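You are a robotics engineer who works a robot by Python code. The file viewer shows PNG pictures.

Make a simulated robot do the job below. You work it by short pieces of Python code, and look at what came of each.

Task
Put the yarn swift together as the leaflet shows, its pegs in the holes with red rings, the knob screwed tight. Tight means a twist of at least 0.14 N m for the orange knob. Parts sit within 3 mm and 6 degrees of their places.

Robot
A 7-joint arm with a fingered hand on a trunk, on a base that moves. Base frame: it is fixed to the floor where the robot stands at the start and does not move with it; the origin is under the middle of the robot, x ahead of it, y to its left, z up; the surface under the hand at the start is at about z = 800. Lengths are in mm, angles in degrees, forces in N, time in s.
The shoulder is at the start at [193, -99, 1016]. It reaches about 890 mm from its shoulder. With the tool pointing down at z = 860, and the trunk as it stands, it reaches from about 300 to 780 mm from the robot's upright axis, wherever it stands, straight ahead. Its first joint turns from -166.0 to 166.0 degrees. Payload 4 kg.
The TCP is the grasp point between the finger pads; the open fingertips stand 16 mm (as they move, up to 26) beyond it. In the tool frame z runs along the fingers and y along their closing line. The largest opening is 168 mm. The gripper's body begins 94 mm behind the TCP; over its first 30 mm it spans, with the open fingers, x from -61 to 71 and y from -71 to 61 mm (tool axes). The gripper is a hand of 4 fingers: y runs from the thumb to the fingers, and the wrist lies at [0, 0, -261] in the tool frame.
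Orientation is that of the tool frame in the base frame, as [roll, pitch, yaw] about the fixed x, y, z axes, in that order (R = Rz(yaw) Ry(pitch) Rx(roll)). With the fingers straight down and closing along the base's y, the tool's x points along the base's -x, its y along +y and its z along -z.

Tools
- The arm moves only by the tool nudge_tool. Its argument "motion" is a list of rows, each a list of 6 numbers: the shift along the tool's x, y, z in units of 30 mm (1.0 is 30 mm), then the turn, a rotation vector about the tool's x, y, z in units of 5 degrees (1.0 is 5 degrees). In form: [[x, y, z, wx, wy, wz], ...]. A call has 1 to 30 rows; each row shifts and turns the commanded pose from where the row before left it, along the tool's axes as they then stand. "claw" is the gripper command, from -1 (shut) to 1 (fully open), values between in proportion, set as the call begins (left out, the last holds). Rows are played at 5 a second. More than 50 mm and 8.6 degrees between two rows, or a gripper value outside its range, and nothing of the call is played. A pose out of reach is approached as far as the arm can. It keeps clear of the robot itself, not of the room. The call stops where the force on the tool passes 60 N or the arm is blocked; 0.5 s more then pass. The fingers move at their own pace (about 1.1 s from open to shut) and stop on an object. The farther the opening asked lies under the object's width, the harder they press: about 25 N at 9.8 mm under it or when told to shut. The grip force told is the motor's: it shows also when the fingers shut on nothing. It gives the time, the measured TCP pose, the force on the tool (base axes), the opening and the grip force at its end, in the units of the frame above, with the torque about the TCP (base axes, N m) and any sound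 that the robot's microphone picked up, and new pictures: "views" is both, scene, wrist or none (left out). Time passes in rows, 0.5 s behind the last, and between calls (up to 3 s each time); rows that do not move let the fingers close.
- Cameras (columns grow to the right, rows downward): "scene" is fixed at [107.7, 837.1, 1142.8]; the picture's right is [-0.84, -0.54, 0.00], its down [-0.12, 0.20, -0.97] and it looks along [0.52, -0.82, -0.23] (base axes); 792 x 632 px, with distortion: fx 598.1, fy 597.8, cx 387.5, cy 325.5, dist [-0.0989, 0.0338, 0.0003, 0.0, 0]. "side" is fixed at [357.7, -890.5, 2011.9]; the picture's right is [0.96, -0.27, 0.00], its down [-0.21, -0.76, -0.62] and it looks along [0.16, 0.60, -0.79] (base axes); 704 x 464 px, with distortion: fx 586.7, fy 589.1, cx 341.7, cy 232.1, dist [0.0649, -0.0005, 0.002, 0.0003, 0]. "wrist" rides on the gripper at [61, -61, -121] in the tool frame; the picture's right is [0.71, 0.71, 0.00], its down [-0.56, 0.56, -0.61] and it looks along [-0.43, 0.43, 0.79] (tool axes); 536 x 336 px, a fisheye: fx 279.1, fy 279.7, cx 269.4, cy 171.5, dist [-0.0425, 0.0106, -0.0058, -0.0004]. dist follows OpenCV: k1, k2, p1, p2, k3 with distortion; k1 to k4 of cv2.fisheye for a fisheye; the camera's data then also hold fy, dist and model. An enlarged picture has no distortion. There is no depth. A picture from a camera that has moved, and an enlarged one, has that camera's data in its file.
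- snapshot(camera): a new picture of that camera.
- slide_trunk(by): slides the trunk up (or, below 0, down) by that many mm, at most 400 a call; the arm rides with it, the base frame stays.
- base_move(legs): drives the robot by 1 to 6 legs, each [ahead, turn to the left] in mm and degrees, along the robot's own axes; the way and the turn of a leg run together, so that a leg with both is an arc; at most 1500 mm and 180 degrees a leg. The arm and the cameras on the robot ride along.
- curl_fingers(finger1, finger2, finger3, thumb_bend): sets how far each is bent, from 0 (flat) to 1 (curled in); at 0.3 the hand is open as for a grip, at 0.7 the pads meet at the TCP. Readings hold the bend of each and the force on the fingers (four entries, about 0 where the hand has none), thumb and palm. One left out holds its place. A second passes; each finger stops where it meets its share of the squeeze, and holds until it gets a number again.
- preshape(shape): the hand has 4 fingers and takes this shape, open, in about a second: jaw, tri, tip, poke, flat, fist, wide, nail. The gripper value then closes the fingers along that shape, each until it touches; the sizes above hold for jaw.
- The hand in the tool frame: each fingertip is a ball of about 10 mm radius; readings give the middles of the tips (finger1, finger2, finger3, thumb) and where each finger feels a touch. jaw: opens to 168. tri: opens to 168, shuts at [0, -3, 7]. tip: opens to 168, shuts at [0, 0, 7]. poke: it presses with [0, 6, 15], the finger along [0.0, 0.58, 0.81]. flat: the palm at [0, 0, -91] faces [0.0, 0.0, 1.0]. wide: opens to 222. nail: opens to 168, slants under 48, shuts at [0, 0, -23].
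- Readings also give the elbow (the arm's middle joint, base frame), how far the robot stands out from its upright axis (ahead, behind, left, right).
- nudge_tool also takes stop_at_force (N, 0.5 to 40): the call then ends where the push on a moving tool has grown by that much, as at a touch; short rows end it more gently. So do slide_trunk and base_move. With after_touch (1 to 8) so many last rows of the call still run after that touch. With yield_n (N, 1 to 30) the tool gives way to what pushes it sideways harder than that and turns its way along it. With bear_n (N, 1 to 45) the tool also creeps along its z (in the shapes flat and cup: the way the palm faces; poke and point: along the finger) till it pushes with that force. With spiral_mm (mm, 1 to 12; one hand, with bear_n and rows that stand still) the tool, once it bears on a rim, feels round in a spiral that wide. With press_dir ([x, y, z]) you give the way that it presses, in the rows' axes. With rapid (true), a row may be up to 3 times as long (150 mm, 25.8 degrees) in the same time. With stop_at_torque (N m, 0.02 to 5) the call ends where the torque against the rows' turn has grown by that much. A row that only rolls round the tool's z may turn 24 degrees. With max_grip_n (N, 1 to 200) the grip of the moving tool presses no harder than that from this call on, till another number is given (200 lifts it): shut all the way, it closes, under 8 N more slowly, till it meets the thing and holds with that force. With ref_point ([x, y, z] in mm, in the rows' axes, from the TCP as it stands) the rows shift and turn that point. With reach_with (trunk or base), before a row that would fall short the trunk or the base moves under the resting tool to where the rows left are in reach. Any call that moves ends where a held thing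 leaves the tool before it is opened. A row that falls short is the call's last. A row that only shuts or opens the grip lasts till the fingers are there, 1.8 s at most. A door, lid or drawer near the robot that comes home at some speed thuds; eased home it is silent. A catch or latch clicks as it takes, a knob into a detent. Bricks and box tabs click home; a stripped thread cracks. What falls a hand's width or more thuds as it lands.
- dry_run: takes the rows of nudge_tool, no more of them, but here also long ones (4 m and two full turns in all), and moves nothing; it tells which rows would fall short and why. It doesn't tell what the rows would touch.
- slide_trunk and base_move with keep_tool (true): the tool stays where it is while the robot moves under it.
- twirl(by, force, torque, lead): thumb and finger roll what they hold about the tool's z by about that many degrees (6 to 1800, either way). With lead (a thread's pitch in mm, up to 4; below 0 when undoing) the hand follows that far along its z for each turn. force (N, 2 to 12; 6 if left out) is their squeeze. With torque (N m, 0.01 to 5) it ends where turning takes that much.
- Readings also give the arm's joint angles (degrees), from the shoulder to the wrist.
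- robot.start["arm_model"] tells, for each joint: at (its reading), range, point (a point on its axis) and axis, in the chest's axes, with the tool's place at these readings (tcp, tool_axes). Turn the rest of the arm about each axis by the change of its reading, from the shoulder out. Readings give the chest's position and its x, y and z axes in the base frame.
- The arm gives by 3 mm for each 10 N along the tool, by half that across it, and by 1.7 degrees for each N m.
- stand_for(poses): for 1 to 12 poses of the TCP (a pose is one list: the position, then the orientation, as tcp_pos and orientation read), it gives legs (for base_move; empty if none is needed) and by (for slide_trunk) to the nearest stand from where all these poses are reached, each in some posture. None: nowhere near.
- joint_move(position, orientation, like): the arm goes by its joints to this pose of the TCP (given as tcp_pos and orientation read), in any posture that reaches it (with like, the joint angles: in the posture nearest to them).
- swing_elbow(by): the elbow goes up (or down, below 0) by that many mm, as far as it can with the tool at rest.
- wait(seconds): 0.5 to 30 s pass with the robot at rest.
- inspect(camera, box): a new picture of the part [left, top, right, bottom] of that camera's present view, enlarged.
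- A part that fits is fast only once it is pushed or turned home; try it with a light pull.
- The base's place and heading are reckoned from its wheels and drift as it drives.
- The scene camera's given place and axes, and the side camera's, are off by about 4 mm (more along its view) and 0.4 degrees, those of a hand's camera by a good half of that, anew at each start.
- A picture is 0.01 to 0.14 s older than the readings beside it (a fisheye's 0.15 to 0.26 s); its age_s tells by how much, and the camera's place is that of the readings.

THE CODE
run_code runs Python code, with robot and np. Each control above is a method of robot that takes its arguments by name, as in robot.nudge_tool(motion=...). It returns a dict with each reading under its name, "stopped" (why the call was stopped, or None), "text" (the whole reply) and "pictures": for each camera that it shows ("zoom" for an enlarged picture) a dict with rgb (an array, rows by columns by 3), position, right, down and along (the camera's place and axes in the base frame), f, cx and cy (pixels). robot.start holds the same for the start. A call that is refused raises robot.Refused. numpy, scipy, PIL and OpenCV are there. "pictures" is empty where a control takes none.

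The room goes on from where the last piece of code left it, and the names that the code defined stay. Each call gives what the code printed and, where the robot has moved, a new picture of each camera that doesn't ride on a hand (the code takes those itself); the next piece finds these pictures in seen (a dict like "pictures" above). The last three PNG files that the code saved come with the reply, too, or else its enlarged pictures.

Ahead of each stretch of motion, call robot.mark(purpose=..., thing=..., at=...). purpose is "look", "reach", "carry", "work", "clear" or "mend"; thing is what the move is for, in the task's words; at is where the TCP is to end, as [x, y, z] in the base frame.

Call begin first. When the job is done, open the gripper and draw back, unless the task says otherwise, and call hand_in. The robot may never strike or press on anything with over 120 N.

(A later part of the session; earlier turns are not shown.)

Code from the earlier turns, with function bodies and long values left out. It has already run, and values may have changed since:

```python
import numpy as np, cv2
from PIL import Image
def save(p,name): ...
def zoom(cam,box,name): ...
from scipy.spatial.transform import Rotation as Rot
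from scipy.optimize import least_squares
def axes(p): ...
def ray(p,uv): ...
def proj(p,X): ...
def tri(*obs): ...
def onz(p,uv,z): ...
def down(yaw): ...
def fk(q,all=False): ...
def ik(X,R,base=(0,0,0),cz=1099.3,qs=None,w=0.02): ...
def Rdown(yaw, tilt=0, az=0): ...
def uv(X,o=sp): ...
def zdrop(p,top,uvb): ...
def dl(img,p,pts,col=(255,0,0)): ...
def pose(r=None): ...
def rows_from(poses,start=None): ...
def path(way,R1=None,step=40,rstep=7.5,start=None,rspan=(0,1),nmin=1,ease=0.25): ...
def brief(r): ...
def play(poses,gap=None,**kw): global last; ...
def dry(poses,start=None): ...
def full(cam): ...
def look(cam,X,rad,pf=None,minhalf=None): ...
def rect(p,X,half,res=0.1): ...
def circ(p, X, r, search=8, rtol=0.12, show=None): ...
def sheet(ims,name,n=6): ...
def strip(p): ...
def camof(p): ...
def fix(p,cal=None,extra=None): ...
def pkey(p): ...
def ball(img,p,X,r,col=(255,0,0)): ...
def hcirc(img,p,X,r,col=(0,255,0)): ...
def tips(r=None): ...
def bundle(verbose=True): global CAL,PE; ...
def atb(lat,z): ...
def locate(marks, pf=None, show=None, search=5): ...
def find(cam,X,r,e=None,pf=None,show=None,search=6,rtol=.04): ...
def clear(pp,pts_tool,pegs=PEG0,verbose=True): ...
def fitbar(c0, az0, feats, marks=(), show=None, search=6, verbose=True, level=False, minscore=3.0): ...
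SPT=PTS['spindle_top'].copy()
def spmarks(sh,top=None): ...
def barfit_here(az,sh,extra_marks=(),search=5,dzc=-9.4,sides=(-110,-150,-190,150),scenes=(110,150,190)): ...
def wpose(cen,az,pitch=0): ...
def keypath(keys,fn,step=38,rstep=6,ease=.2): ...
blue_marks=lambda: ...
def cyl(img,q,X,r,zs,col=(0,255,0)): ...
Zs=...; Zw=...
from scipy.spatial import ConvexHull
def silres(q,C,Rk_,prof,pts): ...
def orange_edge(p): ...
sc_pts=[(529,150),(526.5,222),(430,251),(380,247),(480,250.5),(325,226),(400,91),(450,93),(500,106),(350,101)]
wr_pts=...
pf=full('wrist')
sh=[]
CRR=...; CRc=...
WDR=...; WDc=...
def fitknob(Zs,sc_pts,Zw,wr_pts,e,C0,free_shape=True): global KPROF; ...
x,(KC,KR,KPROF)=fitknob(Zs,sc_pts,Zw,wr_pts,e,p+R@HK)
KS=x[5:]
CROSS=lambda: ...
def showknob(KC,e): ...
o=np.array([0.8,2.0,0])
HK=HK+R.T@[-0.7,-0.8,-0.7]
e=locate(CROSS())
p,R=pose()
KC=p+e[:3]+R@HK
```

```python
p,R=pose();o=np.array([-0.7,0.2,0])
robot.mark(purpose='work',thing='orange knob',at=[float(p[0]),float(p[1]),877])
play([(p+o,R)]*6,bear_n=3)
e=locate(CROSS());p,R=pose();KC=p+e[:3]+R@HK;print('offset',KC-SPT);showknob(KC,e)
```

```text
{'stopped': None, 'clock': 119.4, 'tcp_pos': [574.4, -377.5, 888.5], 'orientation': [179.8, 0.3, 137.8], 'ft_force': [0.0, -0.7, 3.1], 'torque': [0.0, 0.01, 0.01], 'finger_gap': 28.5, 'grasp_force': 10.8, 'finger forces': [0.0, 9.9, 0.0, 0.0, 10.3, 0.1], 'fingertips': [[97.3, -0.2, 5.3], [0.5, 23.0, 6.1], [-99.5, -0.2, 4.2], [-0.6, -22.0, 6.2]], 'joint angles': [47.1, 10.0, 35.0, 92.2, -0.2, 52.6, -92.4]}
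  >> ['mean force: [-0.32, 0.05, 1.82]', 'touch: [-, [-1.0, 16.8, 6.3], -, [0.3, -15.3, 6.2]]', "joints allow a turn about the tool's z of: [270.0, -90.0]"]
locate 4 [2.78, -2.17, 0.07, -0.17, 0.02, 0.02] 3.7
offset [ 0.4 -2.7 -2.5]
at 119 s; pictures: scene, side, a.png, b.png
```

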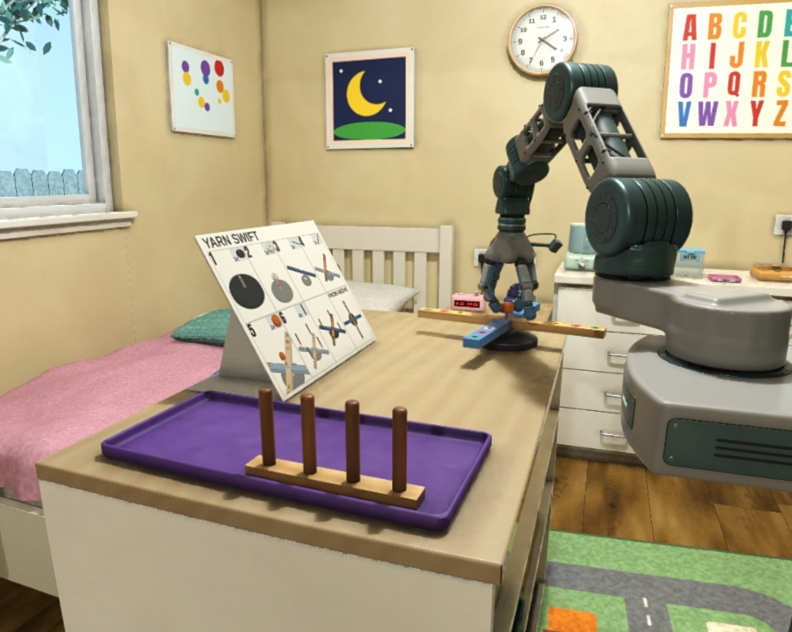

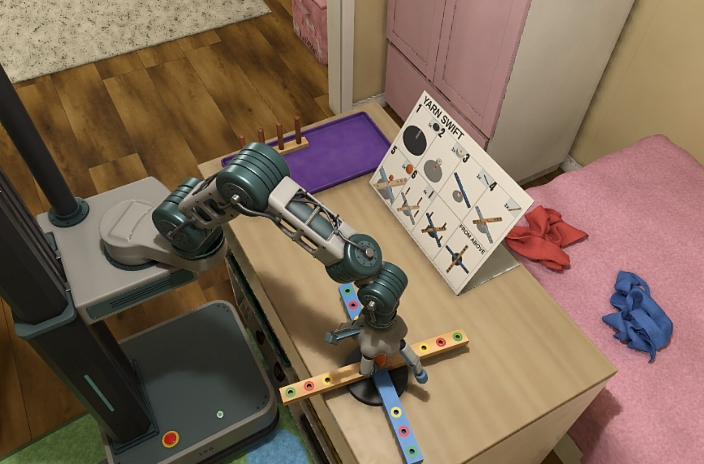

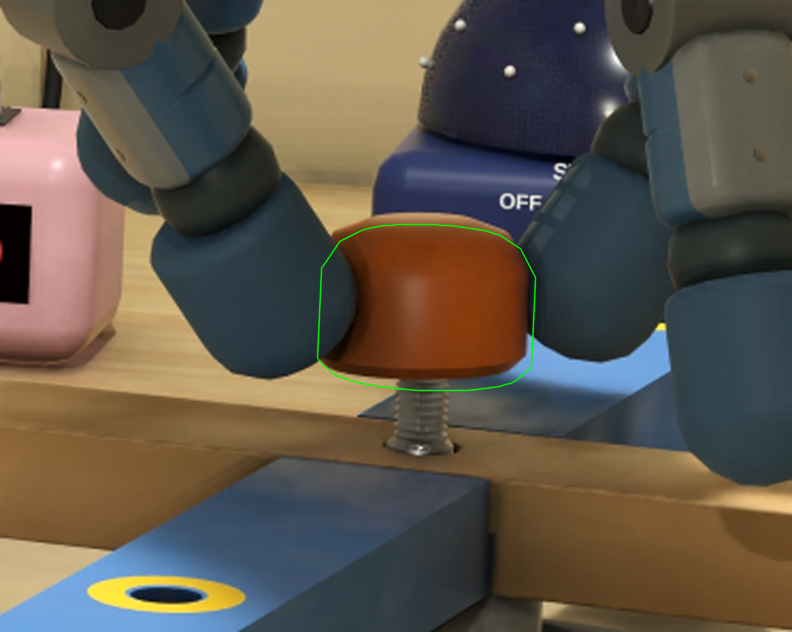

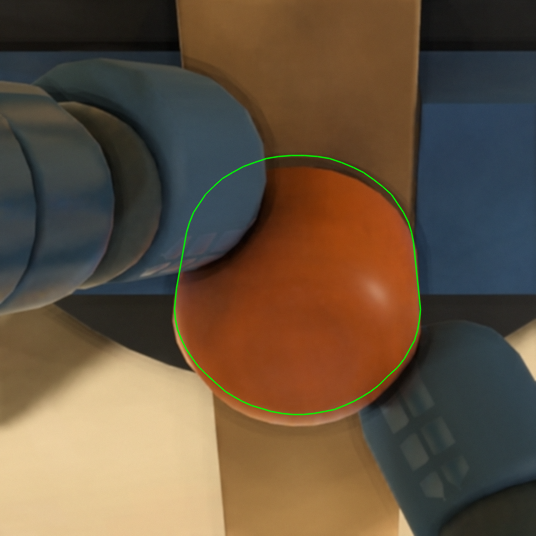

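```python
def knobz(name='a.png'):
    q=fix(look('scene',SPT+[0,0,0],35));save(q,name);ed=orange_edge(q)
    c=proj(q,SPT);m=np.abs(ed[:,0]-c[0])<25;yb=ed[m,1].max();yt=ed[m,1].min()
    f=lambda z:silres(q,np.r_[SPT[:2],z[0]],np.eye(3),KPROF,[(c[0],yb)])[0]
    z=least_squares(f,[SPT[2]-3]).x[0];print('knob bottom over the arms',round(z-859.0,2),yt,yb);return z
knobz()
last=robot.nudge_tool(motion=[[0,0,0,0,0,a/5] for a in [6,12]+[18]*13+[8]],bear_n=3.5,stop_at_torque=0.12);brief(last)
knobz();save(look('wrist',SPT,35),'b.png')
```

```text
knob bottom over the arms 13.66 214.0 363.0
{'stopped': None, 'clock': 123.0, 'tcp_pos': [574.2, -380.1, 882.0], 'orientation': [-179.5, 0.1, -122.7], 'ft_force': [0.5, -5.9, 3.5], 'torque': [-0.07, -0.08, 0.01], 'finger_gap': 27.6, 'grasp_force': 11.2, 'finger forces': [0.0, 10.4, 0.0, 0.0, 14.1, 0.0], 'fingertips': [[95.5, 0.5, 4.7], [-0.3, 21.3, 6.1], [-96.8, 0.3, 4.7], [-0.2, -23.4, 6.9]], 'joint angles': [21.6, 44.2, 42.7, 80.1, -0.5, 56.7, 159.5]}
  >> ['touch: [-, [-1.5, 14.8, 6.0], -, [-0.1, -16.1, 7.2]]', "joints allow a turn about the tool's z of: [10.0, -340.0]"]
knob bottom over the arms 6.34 257.0 411.0
at 123 s; pictures: scene, side, a.png, b.png
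```

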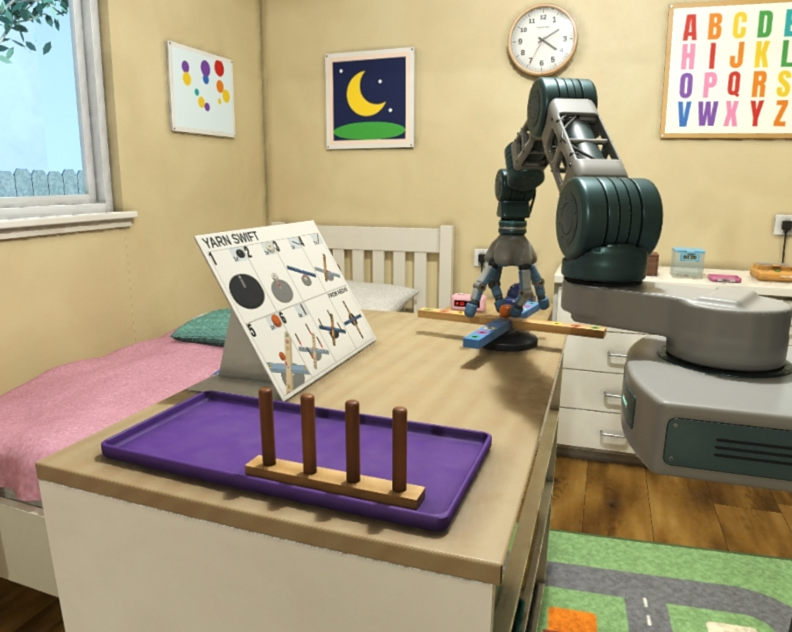

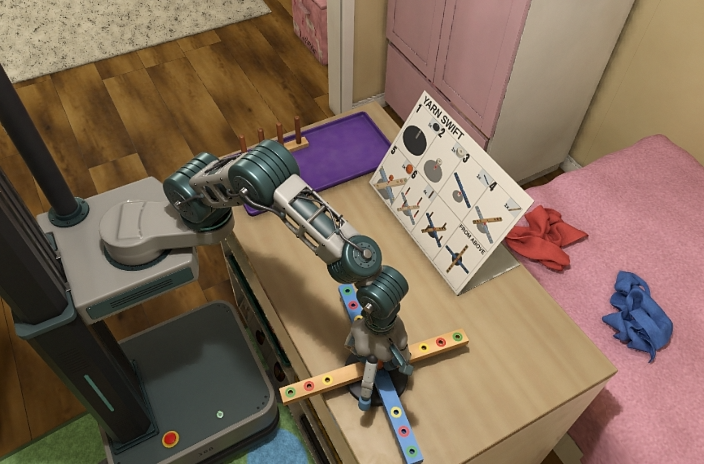

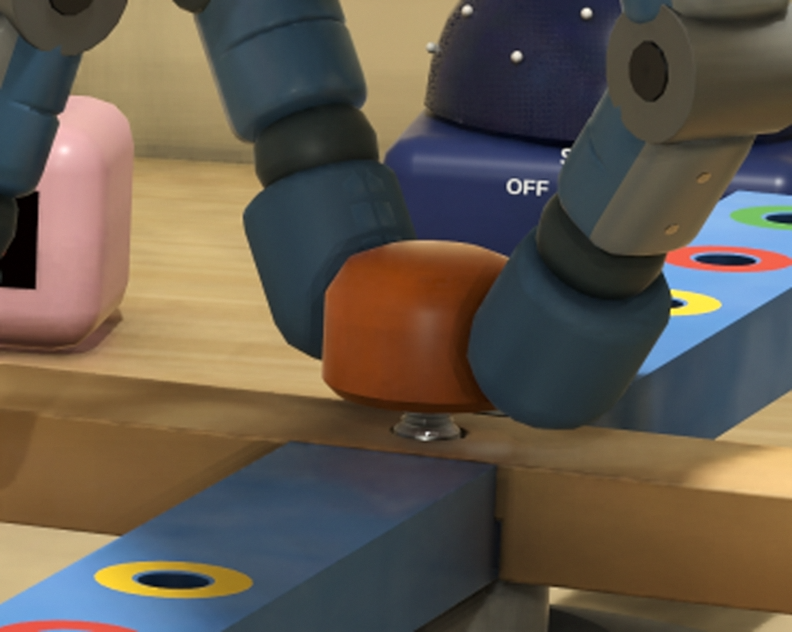

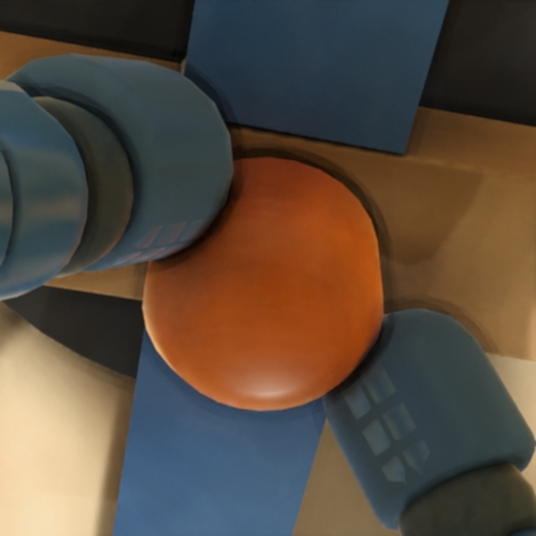

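```python
p,R=pose()
play([(p+[0,-1.4,0],R)]*3)
z0=knobz()
last=robot.twirl(by=720,lead=1.25,torque=0.18,force=6);brief(last)
z1=knobz();save(look('wrist',SPT,35),'b.png')
```

```text
{'stopped': None, 'clock': 123.7, 'tcp_pos': [574.3, -380.2, 882.1], 'orientation': [-179.6, 0.1, -122.3], 'ft_force': [1.2, -4.2, 2.4], 'torque': [-0.01, -0.01, 0.03], 'finger_gap': 27.6, 'grasp_force': 10.7, 'finger forces': [0.0, 9.9, 0.0, 0.0, 13.0, 0.0], 'fingertips': [[95.5, 0.5, 4.7], [-0.3, 21.3, 6.1], [-96.8, 0.3, 4.7], [-0.2, -23.4, 6.9]], 'joint angles': [21.7, 44.1, 42.8, 80.0, -0.5, 56.9, 159.3]}
  >> ['mean force: [0.84, -3.99, 2.34]', 'touch: [-, [-1.1, 14.9, 6.0], -, [-0.1, -16.5, 6.3]]', "joints allow a turn about the tool's z of: [10.0, -340.0]"]
knob bottom over the arms 6.34 257.0 411.0
{'stopped': 'the grip shut on nothing', 'clock': 164.2, 'tcp_pos': [577.9, -377.4, 904.4], 'orientation': [-179.6, 0.0, 54.4], 'ft_force': [-0.6, -0.1, -0.8], 'torque': [0.0, -0.02, -0.04], 'finger_gap': 0.3, 'grasp_force': 4.4, 'finger forces': [0.0, 0.0, 0.0, 0.1, 0.1, 0.0], 'fingertips': [[122.9, 0.2, -12.1], [0.1, 9.3, 6.9], [-122.7, 0.4, -10.7], [-0.4, -7.6, 6.6]], 'joint angles': [38.5, 21.4, 35.5, 88.0, 0.2, 56.8, -12.1]}
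  >> ['mean force: [-1.11, 0.25, 2.17]', 'fingers rolled: 363.0', 'strokes: 4', 'stopped: the grip shut on nothing']
knob bottom over the arms 4.97 263.0 420.0
at 164 s; pictures: scene, side, a.png, b.png
```

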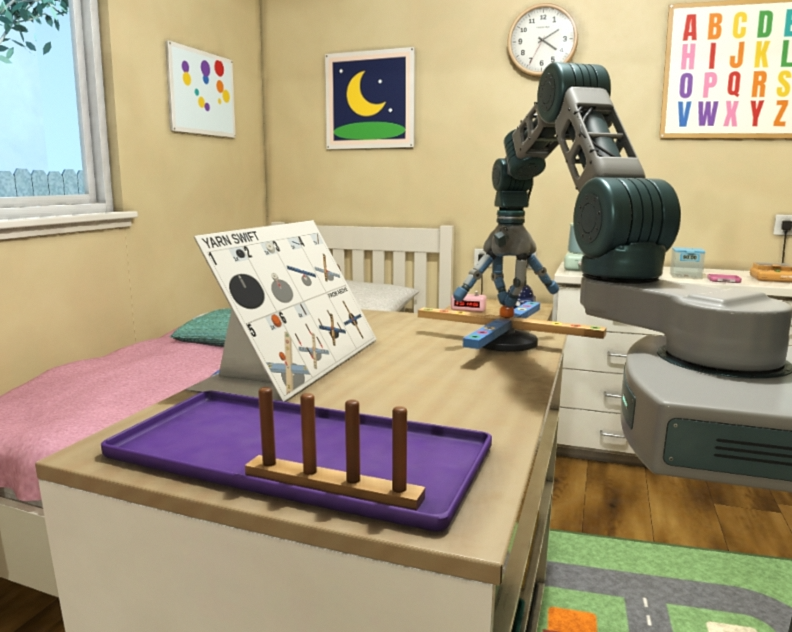

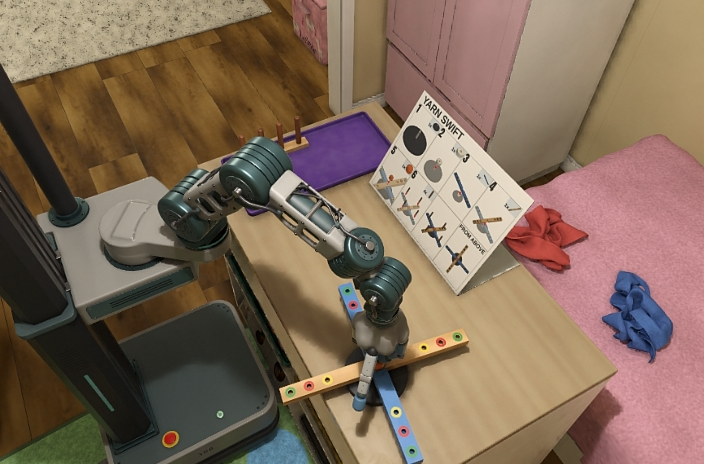

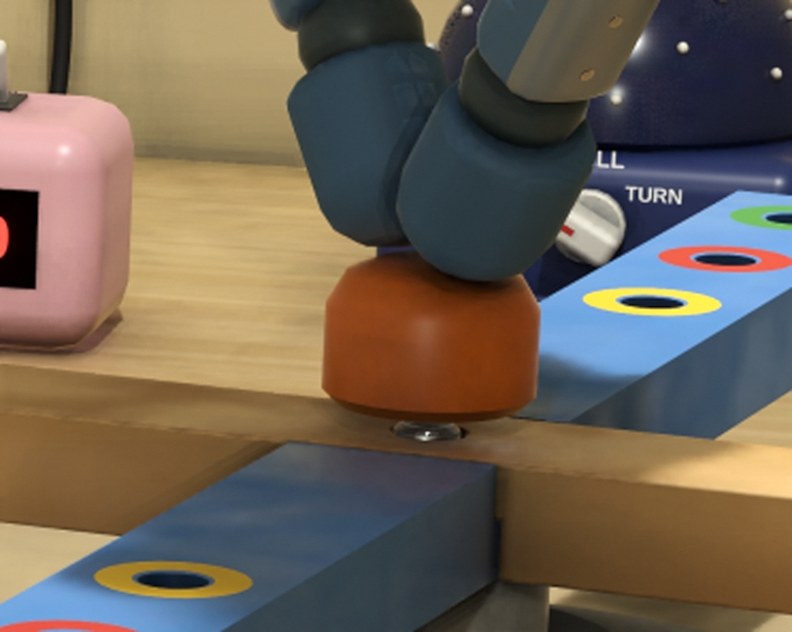

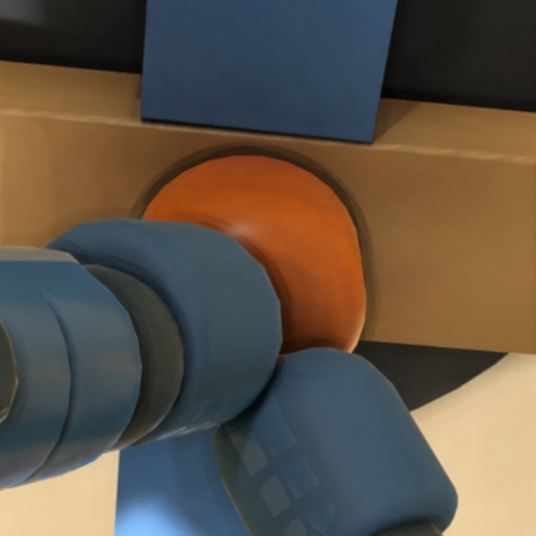

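```python
robot.mark(purpose='mend',thing='orange knob',at=[577,-378,884])
last=robot.preshape(shape='jaw');brief(last)
p,R=pose()
def lift_marks(): return [(CRc+CRR@[s,0,0],10.85) for s in (-190,-150,-110,110,150,190)]+[(WDc+WDR@[s,0,0],10.85) for s in (-190,-150,-110,110,150,190)]
def vis(marks,pf):
    out=[]
    for X,r in marks:
        u_=proj(pf,X)
        if 15<u_[0]<521 and 12<u_[1]<290 and (X-pf['position'])@pf['along']>30: out.append((X,r))
    return out
pf=full('wrist');sh=[];e=locate(vis(lift_marks(),pf),pf,sh);sheet(sh,'a.png',8);print('true',p+e[:3]-SPT)
print(robot.dry_run(motion=[[0,0,0,0,0,-4.5]]*7)['text'])
```

```text
{'stopped': None, 'clock': 165.1, 'tcp_pos': [577.8, -377.4, 904.2], 'orientation': [-179.6, 0.0, 54.4], 'ft_force': [0.1, 0.1, 0.2], 'torque': [0.02, 0.02, 0.0], 'finger_gap': 167.7, 'grasp_force': 0.0, 'finger forces': [0.0, 0.1, 0.0, 0.1, 0.0, 0.0], 'fingertips': [[94.6, 0.4, 5.9], [0.2, 90.2, 8.0], [-94.8, 0.4, 6.4], [0.2, -91.8, 7.7]], 'joint angles': [38.5, 21.4, 35.5, 88.0, 0.2, 56.9, -12.1]}
locate 6 [1.07, -0.6, 0.11, -0.04, 0.05, -0.02] 1.1
true [ 0.4  0.3 31. ]
every row is in reach
fingertips at the last pose, as now bent (base frame): [[495.0, -427.0, 897.0], [529.0, -301.0, 895.0], [657.0, -327.0, 897.0], [624.0, -454.0, 894.0]]
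at 165 s; pictures: scene, side, a.png
```

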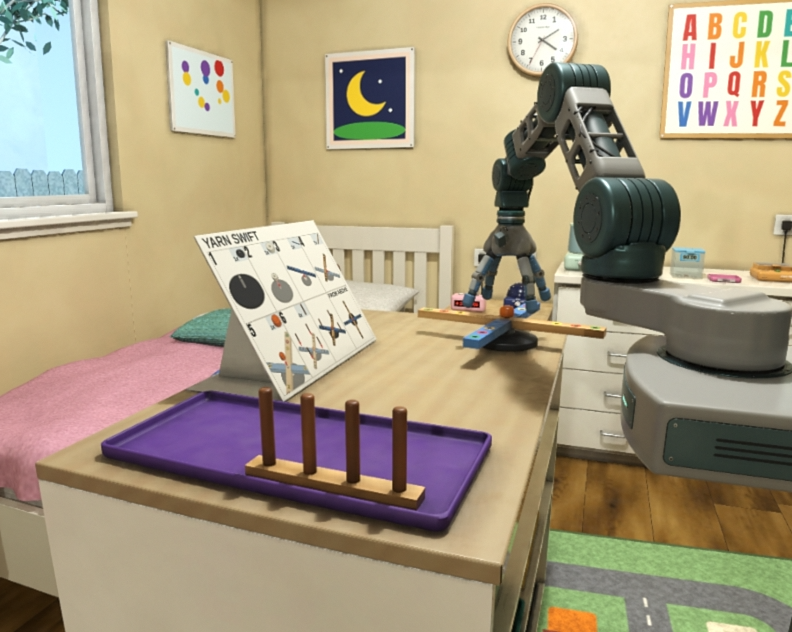

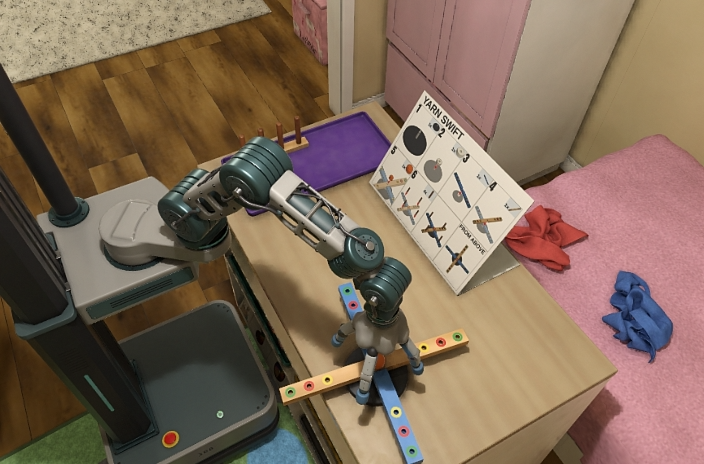

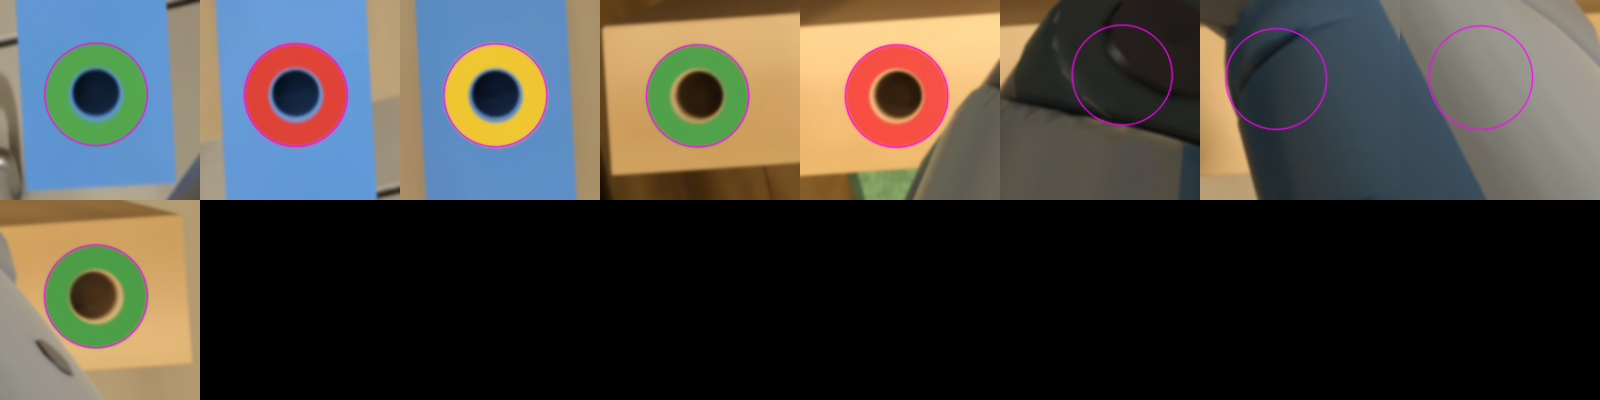

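```python
def rows(m,**kw):
    global last
    if 'gap' in kw: kw['claw']=float(np.clip(kw.pop('gap')/84-1,-1,1))
    last=robot.nudge_tool(motion=[[float(x) for x in w] for w in m],**kw);brief(last);return last
roll=lambda a,dz=0:[0,0,dz/30,0,0,a/5]
rows([roll(-a) for a in (12,23,23,23,23,16)]+[roll(-8,5),roll(-8,7),roll(-8,7),roll(-5,4)],gap=44)
p,R=pose();pf=full('wrist');e=locate(vis(lift_marks(),pf),pf);print('true',p+e[:3]-SPT)
knobz();save(pf,'b.png')
```

```text
{'stopped': None, 'clock': 167.6, 'tcp_pos': [575.9, -376.3, 881.0], 'orientation': [179.6, -0.5, -156.9], 'ft_force': [0.2, -0.2, 0.6], 'torque': [0.0, 0.03, 0.0], 'finger_gap': 43.3, 'grasp_force': 0.1, 'finger forces': [0.0, 0.0, 0.0, 0.0, 0.1, 0.1], 'fingertips': [[31.2, -0.1, 5.0], [-0.6, 31.0, 6.1], [-32.0, 0.3, 6.2], [0.9, -31.3, 7.4]], 'joint angles': [56.5, -3.5, 36.2, 91.8, 0.5, 52.5, -154.2]}
  >> ["joints allow a turn about the tool's z of: [340.0, -20.0]"]
locate 4 [3.37, 0.14, -0.02, -0.0, 0.03, 0.0] 2.4
true [0.8 2.1 7.6]
Traceback (most recent call last):
  File "code65", line 8, in <module>
    knobz();save(pf,'b.png')
    ~~~~~^^
  File "code62", line 3, in knobz
    c=proj(q,SPT);m=np.abs(ed[:,0]-c[0])<25;yb=ed[m,1].max();yt=ed[m,1].min()
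                                               ~~~~~~~~~~~^^
ValueError: zero-size array to reduction operation maximum which has no identity
at 168 s; pictures: scene, side, a.png
```

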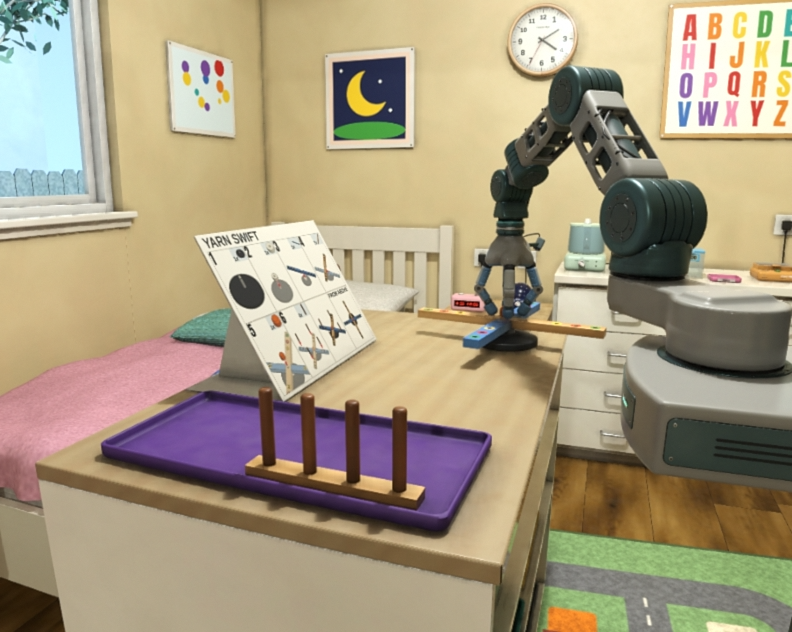

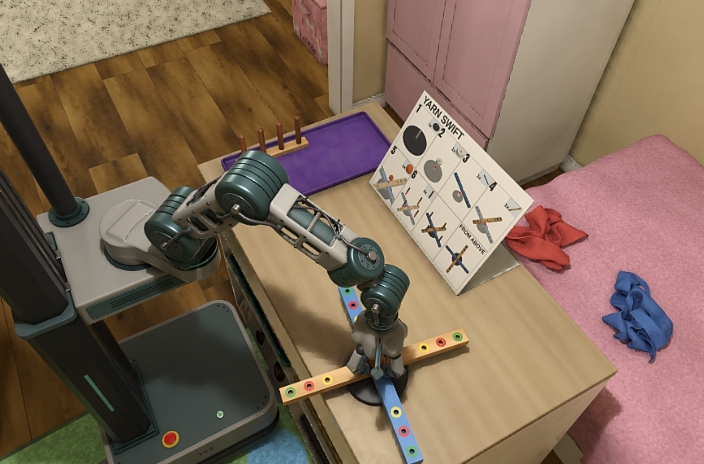

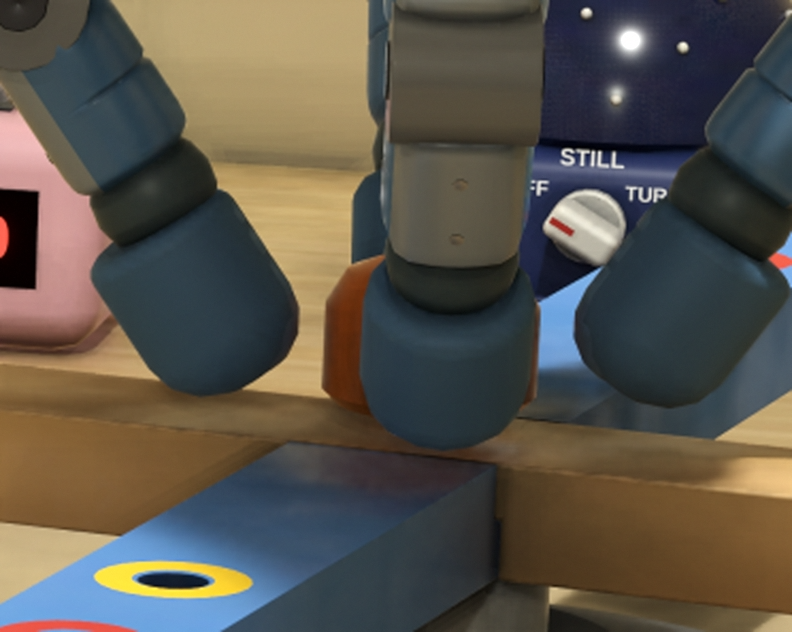

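```python
robot.mark(purpose='work',thing='orange knob',at=[576,-377,880])
rows([[0]*6]*2,gap=0,max_grip_n=8)
STROKE=(10,20)+(23.5,)*11+(21,12,4)
print(sum(STROKE))
rows([roll(a) for a in STROKE]+[[0]*6]*2,stop_at_torque=0.1)
save(look('scene',SPT,35),'a.png')
```

```text
{'stopped': None, 'clock': 168.9, 'tcp_pos': [576.0, -376.3, 880.6], 'orientation': [179.6, -0.5, -156.4], 'ft_force': [0.0, 0.1, -0.1], 'torque': [0.02, -0.06, 0.03], 'finger_gap': 29.8, 'grasp_force': 5.9, 'finger forces': [6.0, 4.5, 6.2, 0.0, 5.1, 0.0], 'fingertips': [[21.7, 0.3, 7.0], [0.5, 20.7, 6.6], [-23.4, 0.3, 7.1], [-0.1, -26.4, 6.1]], 'joint angles': [56.6, -3.6, 36.3, 91.8, 0.4, 52.5, -154.6]}
  >> ['mean force: [0.3, -0.16, 0.28]', 'touch: [[15.1, 0.2, 7.5], [0.2, 13.6, 5.7], [-16.8, -1.1, 7.0], [-0.1, -18.2, 5.8]]', "joints allow a turn about the tool's z of: [340.0, -20.0]"]
325.5
{'stopped': None, 'clock': 172.7, 'tcp_pos': [574.8, -378.3, 879.2], 'orientation': [179.7, 0.1, -122.8], 'ft_force': [-1.8, -2.0, -0.8], 'torque': [0.0, 0.04, 0.06], 'finger_gap': 30.6, 'grasp_force': 8.0, 'finger forces': [8.2, 6.5, 7.3, 0.0, 6.2, 0.1], 'fingertips': [[21.7, 0.3, 7.0], [-0.2, 21.4, 6.8], [-23.4, 0.3, 7.1], [0.1, -25.4, 5.6]], 'joint angles': [21.9, 43.4, 43.3, 79.7, 0.1, 57.4, 159.7]}
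  >> ['mean force: [-2.7, -1.04, -0.16]', 'touch: [[15.0, -0.2, 6.3], [0.0, 14.3, 6.4], [-16.0, -0.3, 7.6], [0.2, -18.6, 6.2]]', "joints allow a turn about the tool's z of: [10.0, -350.0]"]
at 173 s; pictures: scene, side, a.png
```

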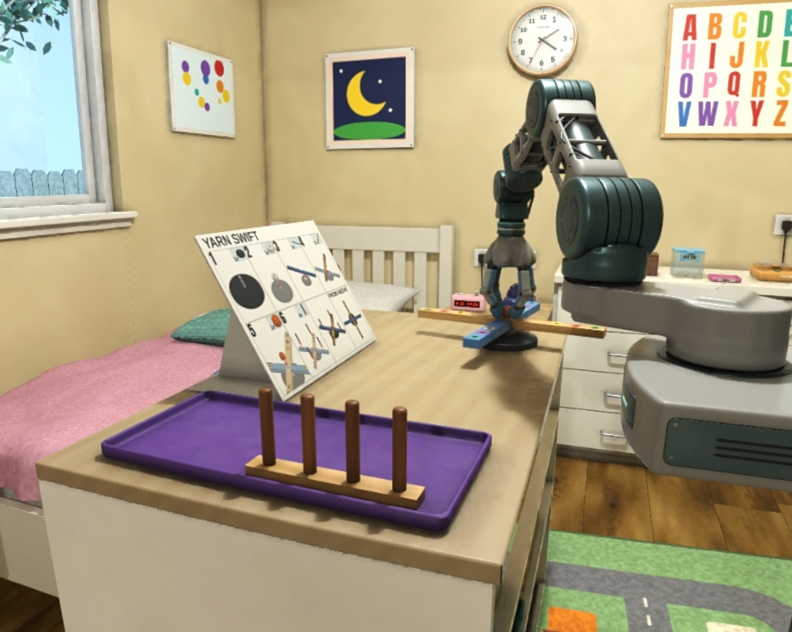

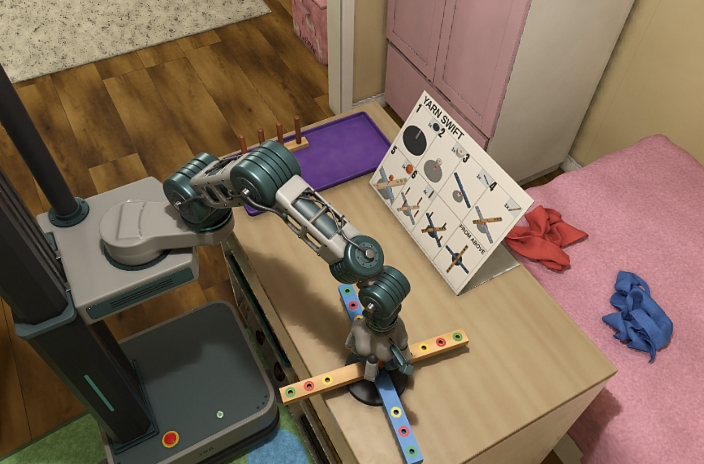

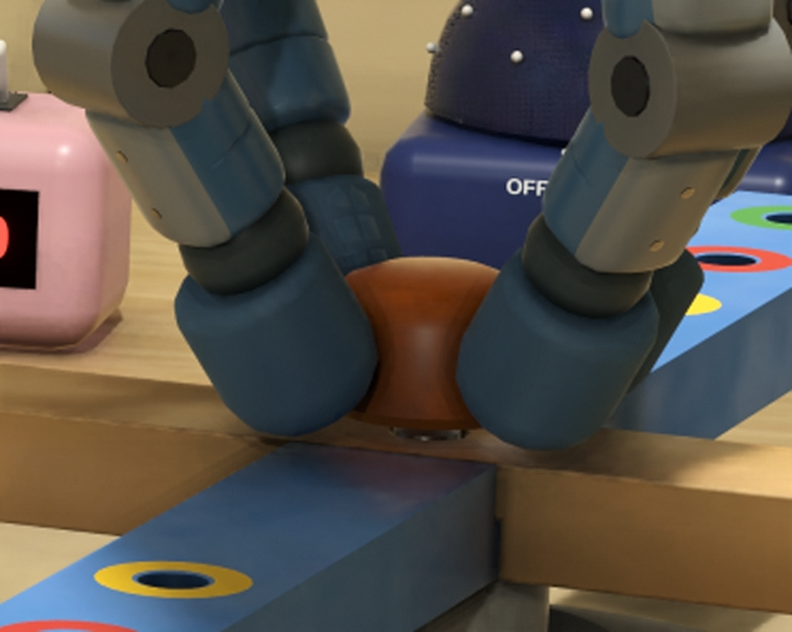

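```python
def gapnow(name):
    q=fix(look('scene',SPT,35));save(q,name)
    try:
        ed=orange_edge(q);c=proj(q,SPT);m=np.abs(ed[:,0]-c[0])<15;print('knob lower edge px',ed[m,1].max(),'top',ed[m,1].min())
    except Exception as ex: print('hidden')
gapnow('a.png')
for i in range(2):
    rows([[0]*6]+[roll(-a) for a in STROKE],gap=42)
    rows([[0]*6]*2,gap=0,max_grip_n=8)
    r=rows([roll(a) for a in STROKE],stop_at_torque=0.1)
    gapnow('bc'[i]+'.png')
    if r['stopped']: break
```

```text
knob lower edge px 428.0 top 277.0
{'stopped': None, 'clock': 177.1, 'tcp_pos': [576.3, -378.0, 879.2], 'orientation': [179.7, -0.2, -156.6], 'ft_force': [-1.0, -0.8, 0.3], 'torque': [0.04, 0.03, -0.01], 'finger_gap': 40.7, 'grasp_force': 0.0, 'finger forces': [0.0, 0.0, 0.0, 0.0, 0.1, 0.1], 'fingertips': [[31.0, -0.1, 6.8], [-0.1, 30.3, 6.9], [-30.6, 0.4, 7.6], [0.3, -29.6, 7.2]], 'joint angles': [56.5, -3.2, 36.4, 91.8, 0.0, 52.2, -154.4]}
  >> ["joints allow a turn about the tool's z of: [340.0, -20.0]"]
{'stopped': None, 'clock': 178.4, 'tcp_pos': [575.7, -378.3, 880.2], 'orientation': [179.7, 0.0, -156.9], 'ft_force': [0.5, 0.1, -0.5], 'torque': [-0.08, -0.06, 0.01], 'finger_gap': 26.2, 'grasp_force': 7.8, 'finger forces': [7.8, 6.8, 7.8, 0.1, 9.4, 0.0], 'fingertips': [[22.7, 0.4, 7.5], [0.1, 21.6, 7.6], [-23.2, 0.2, 7.1], [-0.9, -23.8, 6.8]], 'joint angles': [56.4, -3.1, 36.4, 91.8, 0.0, 52.1, -154.2]}
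  >> ['mean force: [-0.1, -0.37, 0.34]', 'touch: [[16.2, -0.2, 7.1], [-0.6, 15.3, 7.4], [-15.6, 0.2, 6.9], [0.1, -17.4, 6.9]]', "joints allow a turn about the tool's z of: [340.0, -20.0]"]
{'stopped': None, 'clock': 182.1, 'tcp_pos': [576.9, -377.3, 879.5], 'orientation': [179.6, 0.3, -122.2], 'ft_force': [-2.9, -0.8, -0.3], 'torque': [-0.03, 0.02, 0.01], 'finger_gap': 26.4, 'grasp_force': 8.1, 'finger forces': [7.9, 6.9, 7.7, 0.1, 7.4, 0.0], 'fingertips': [[22.7, 0.4, 7.5], [0.1, 21.6, 7.6], [-23.2, 0.2, 7.1], [0.4, -23.4, 7.6]], 'joint angles': [21.8, 43.4, 43.5, 79.3, -0.1, 57.6, 159.2]}
  >> ['touch: [[16.2, 0.3, 7.4], [-0.3, 15.2, 6.9], [-16.6, 0.1, 7.2], [0.8, -15.8, 6.7]]', "joints allow a turn about the tool's z of: [10.0, -350.0]"]
knob lower edge px 430.0 top 284.0
{'stopped': None, 'clock': 186.6, 'tcp_pos': [577.4, -377.1, 880.5], 'orientation': [179.8, -0.2, -156.7], 'ft_force': [-1.4, 0.1, -0.2], 'torque': [0.01, 0.02, 0.0], 'finger_gap': 41.1, 'grasp_force': 0.0, 'finger forces': [0.0, 0.1, 0.0, 0.0, 0.0, 0.1], 'fingertips': [[31.3, 0.5, 6.8], [0.3, 30.0, 6.9], [-30.4, -0.5, 7.2], [-0.5, -29.4, 7.6]], 'joint angles': [56.2, -3.0, 36.3, 91.7, 0.2, 52.3, -154.3]}
  >> ["joints allow a turn about the tool's z of: [340.0, -20.0]"]
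{'stopped': None, 'clock': 188.4, 'tcp_pos': [577.8, -377.3, 880.3], 'orientation': [179.8, -0.1, -156.7], 'ft_force': [0.5, -2.1, -0.1], 'torque': [0.02, -0.04, 0.0], 'finger_gap': 27.5, 'grasp_force': 7.9, 'finger forces': [8.0, 6.7, 7.7, 0.0, 9.5, 0.0], 'fingertips': [[21.5, 0.4, 7.0], [-0.5, 21.8, 6.6], [-23.0, 0.3, 6.7], [-0.2, -23.6, 6.7]], 'joint angles': [56.2, -3.0, 36.3, 91.8, 0.2, 52.1, -154.4]}
  >> ['mean force: [0.38, -0.62, 0.03]', 'touch: [[15.4, -1.0, 7.1], [-0.6, 14.6, 6.2], [-15.1, 0.4, 6.9], [-0.4, -17.7, 6.5]]', "joints allow a turn about the tool's z of: [340.0, -20.0]"]
{'stopped': 'stopped in row 16: the torque grew by the amount asked; the commanded pose is now the measured one', 'clock': 192.0, 'tcp_pos': [574.7, -377.5, 881.9], 'orientation': [179.5, 0.3, -111.2], 'ft_force': [0.3, -0.1, -5.4], 'torque': [0.0, -0.02, -0.18], 'finger_gap': 26.1, 'grasp_force': 8.4, 'finger forces': [7.6, 5.9, 7.1, 0.1, 8.0, 0.0], 'fingertips': [[21.5, 0.4, 7.0], [-0.1, 21.3, 6.4], [-21.8, 0.0, 6.4], [-0.3, -25.2, 7.5]], 'joint angles': [22.6, 42.5, 42.7, 80.2, -0.1, 57.6, 148.4]}
  >> ['touch: [[15.5, -1.2, 7.1], [-0.2, 13.7, 5.7], [-15.2, 0.1, 6.7], [0.2, -17.8, 7.0]]', "joints allow a turn about the tool's z of: [20.0, -330.0]", 'stopped in row 16: the torque grew by the amount asked; the commanded pose is now the measured one']
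knob lower edge px 433.0 top 289.0
at 192 s; pictures: scene, side, a.png, b.png, c.png
```

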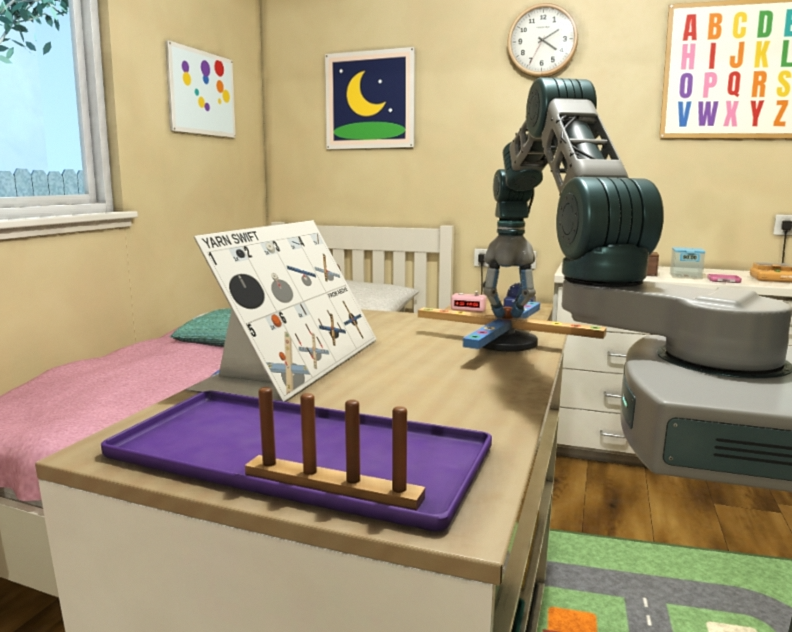

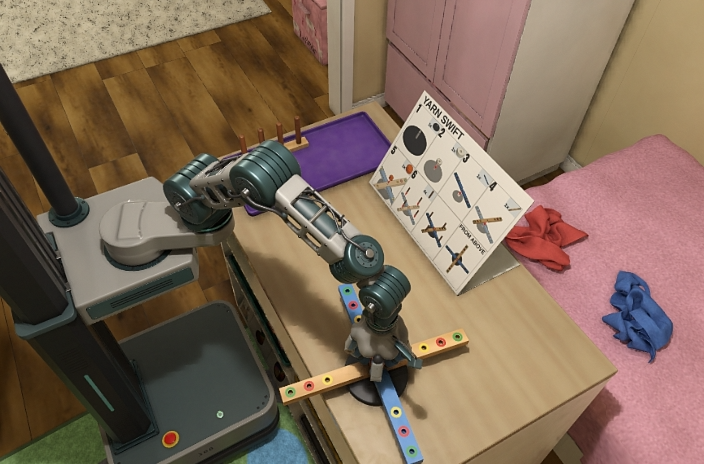

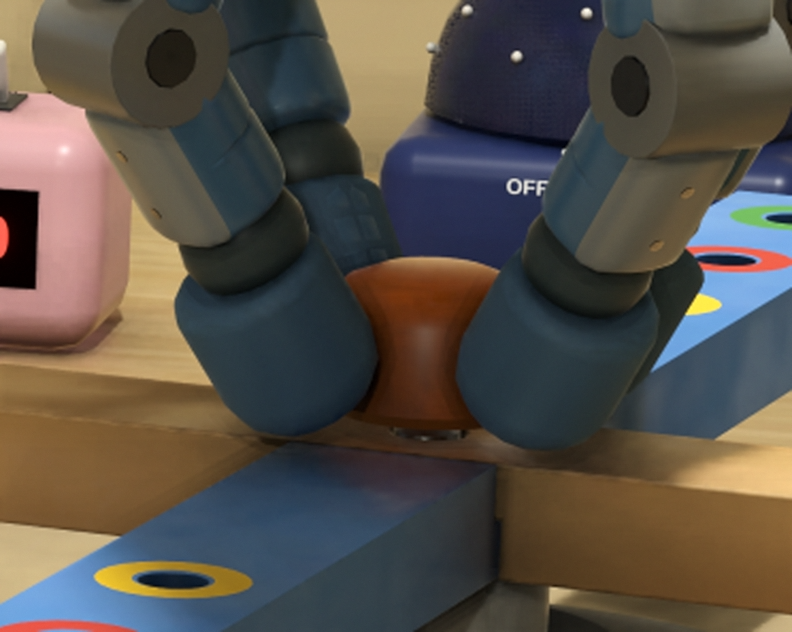

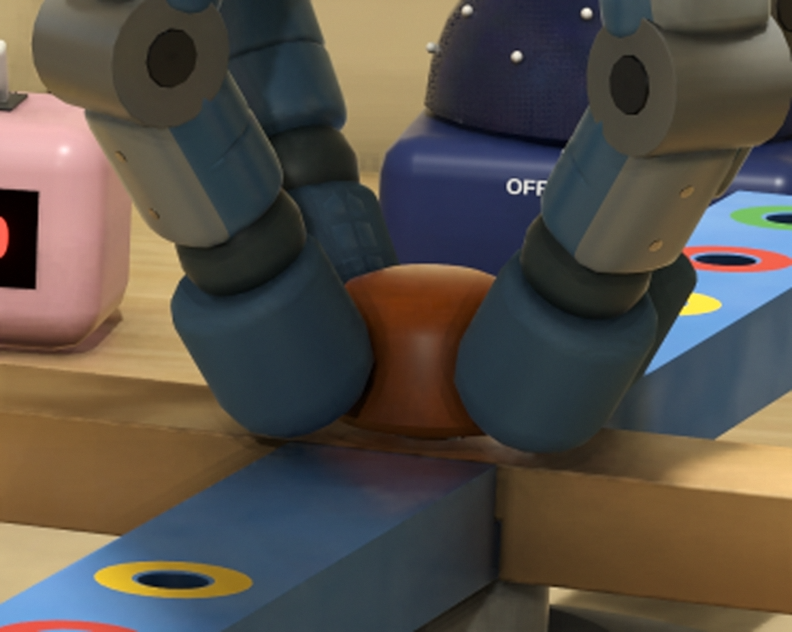

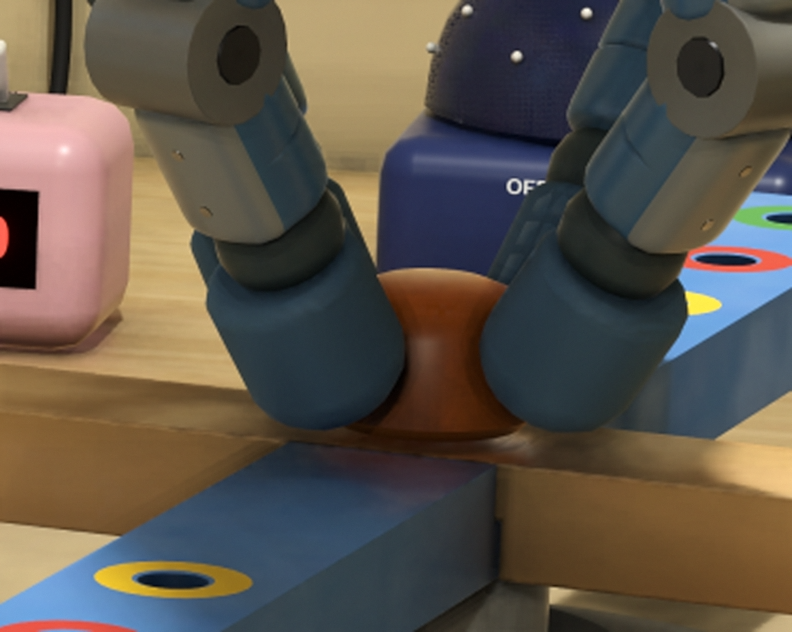

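```python
rows([roll(3,1),roll(3,0.8),roll(2),[0]*6])
for i in range(4):
    if last['torque'][2]>=0.2: break
    rows([roll(1.5),roll(1.5),[0]*6])
gapnow('a.png')
```

```text
{'stopped': None, 'clock': 193.3, 'tcp_pos': [575.4, -377.9, 881.2], 'orientation': [179.4, 0.4, -118.4], 'ft_force': [-0.3, -1.9, -0.8], 'torque': [0.0, 0.01, 0.17], 'finger_gap': 26.0, 'grasp_force': 8.2, 'finger forces': [7.9, 5.9, 7.5, 0.0, 8.2, 0.0], 'fingertips': [[21.5, 0.4, 7.0], [-0.3, 22.3, 7.1], [-21.8, 0.0, 6.4], [0.1, -23.6, 7.5]], 'joint angles': [22.3, 43.0, 43.2, 79.4, -0.2, 58.0, 155.8]}
  >> ['touch: [[16.4, -0.9, 6.8], [1.0, 14.7, 5.9], [-14.9, -1.3, 6.9], [-0.5, -17.2, 7.3]]', "joints allow a turn about the tool's z of: [20.0, -340.0]"]
{'stopped': None, 'clock': 194.4, 'tcp_pos': [575.1, -377.9, 880.8], 'orientation': [179.4, 0.5, -121.5], 'ft_force': [2.8, 1.1, -1.1], 'torque': [0.03, -0.03, 0.2], 'finger_gap': 26.4, 'grasp_force': 8.1, 'finger forces': [7.2, 5.8, 8.2, 0.1, 7.9, 0.1], 'fingertips': [[21.5, 0.4, 7.0], [-0.3, 22.3, 7.1], [-23.4, -0.2, 7.1], [0.1, -23.6, 7.5]], 'joint angles': [22.2, 43.2, 43.3, 79.2, -0.5, 58.2, 158.8]}
  >> ['touch: [[15.8, -0.4, 7.0], [-0.2, 15.8, 6.0], [-16.3, -0.2, 7.8], [0.4, -17.4, 8.0]]', "joints allow a turn about the tool's z of: [10.0, -340.0]"]
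knob lower edge px 433.0 top 288.0
at 194 s; pictures: scene, side, a.png
```

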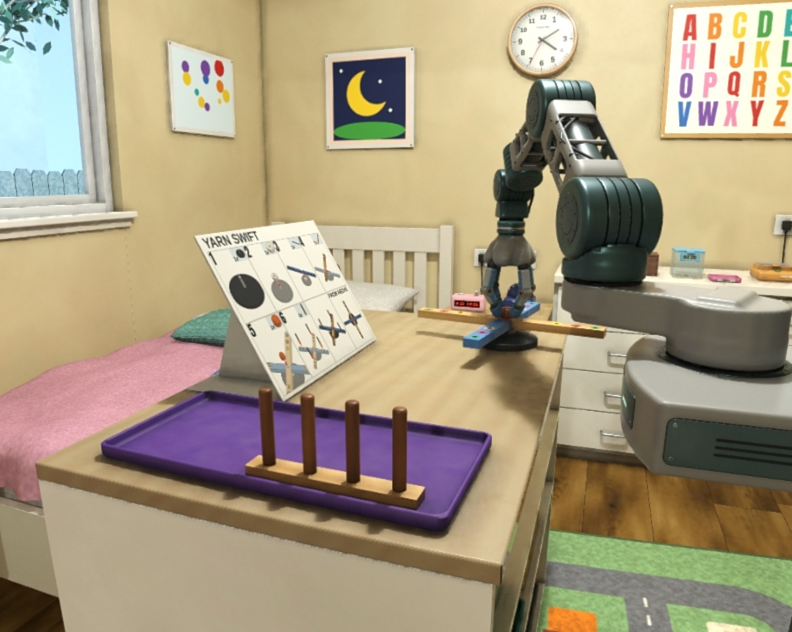

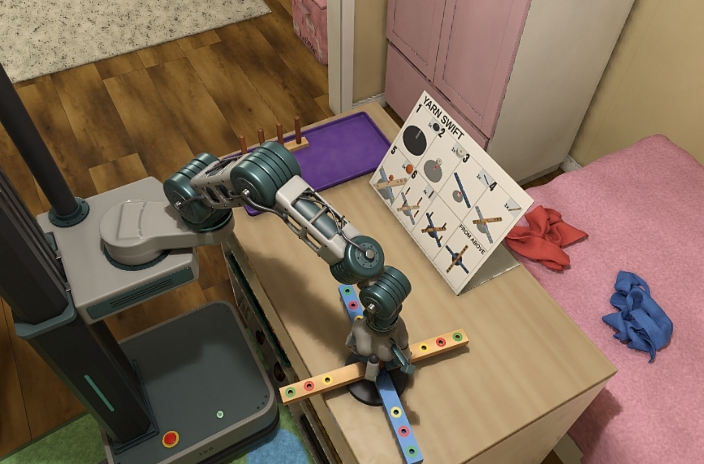

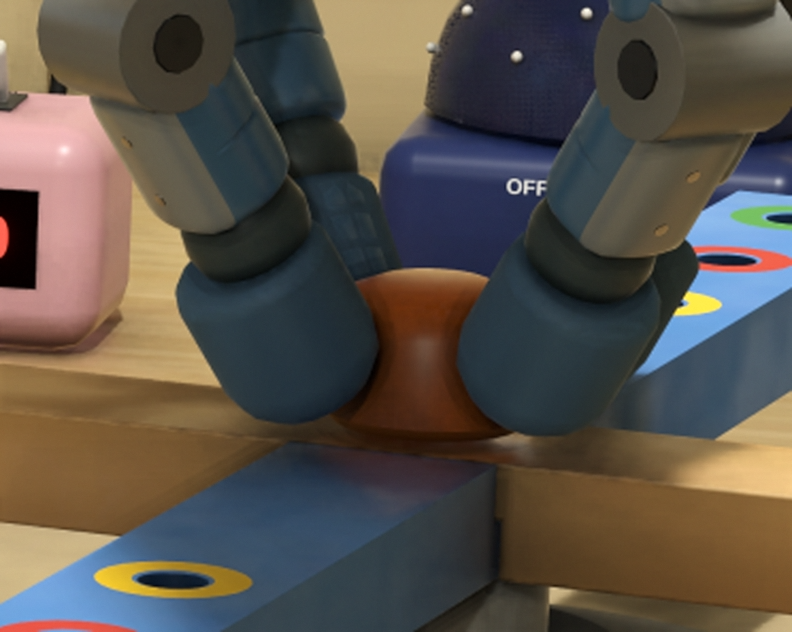

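```python
T=[]
for i in range(4):
    last=robot.wait(seconds=0.5);T.append(last['torque'][2])
print(T,np.mean(T));brief(last)
q=fix(look('scene',SPT-[0,0,10],20));img=q['rgb'].copy();hcirc(img,q,np.r_[SPT[:2],859.0],14.5);Image.fromarray(img).save('a.png');save(q,'b.png')
```

```text
[0.14, 0.18, 0.18, 0.14] 0.16
{'stopped': None, 'clock': 196.4, 'tcp_pos': [575.2, -377.9, 880.9], 'orientation': [179.4, 0.5, -121.5], 'ft_force': [3.3, 0.3, -1.2], 'torque': [0.0, 0.0, 0.14], 'finger_gap': 26.4, 'grasp_force': 7.8, 'finger forces': [7.4, 4.8, 8.0, 0.0, 9.0, 0.0], 'fingertips': [[21.5, 0.4, 7.0], [-0.3, 22.3, 7.1], [-23.4, -0.2, 7.1], [0.1, -23.6, 7.5]], 'joint angles': [22.1, 43.3, 43.3, 79.2, -0.5, 58.2, 158.8]}
  >> ['mean force: [3.53, -0.26, -1.17]', 'touch: [[16.0, -0.3, 7.0], [0.5, 14.9, 5.2], [-16.0, 0.1, 6.9], [0.1, -17.3, 7.0]]']
at 196 s; pictures: scene, side, a.png, b.png
```

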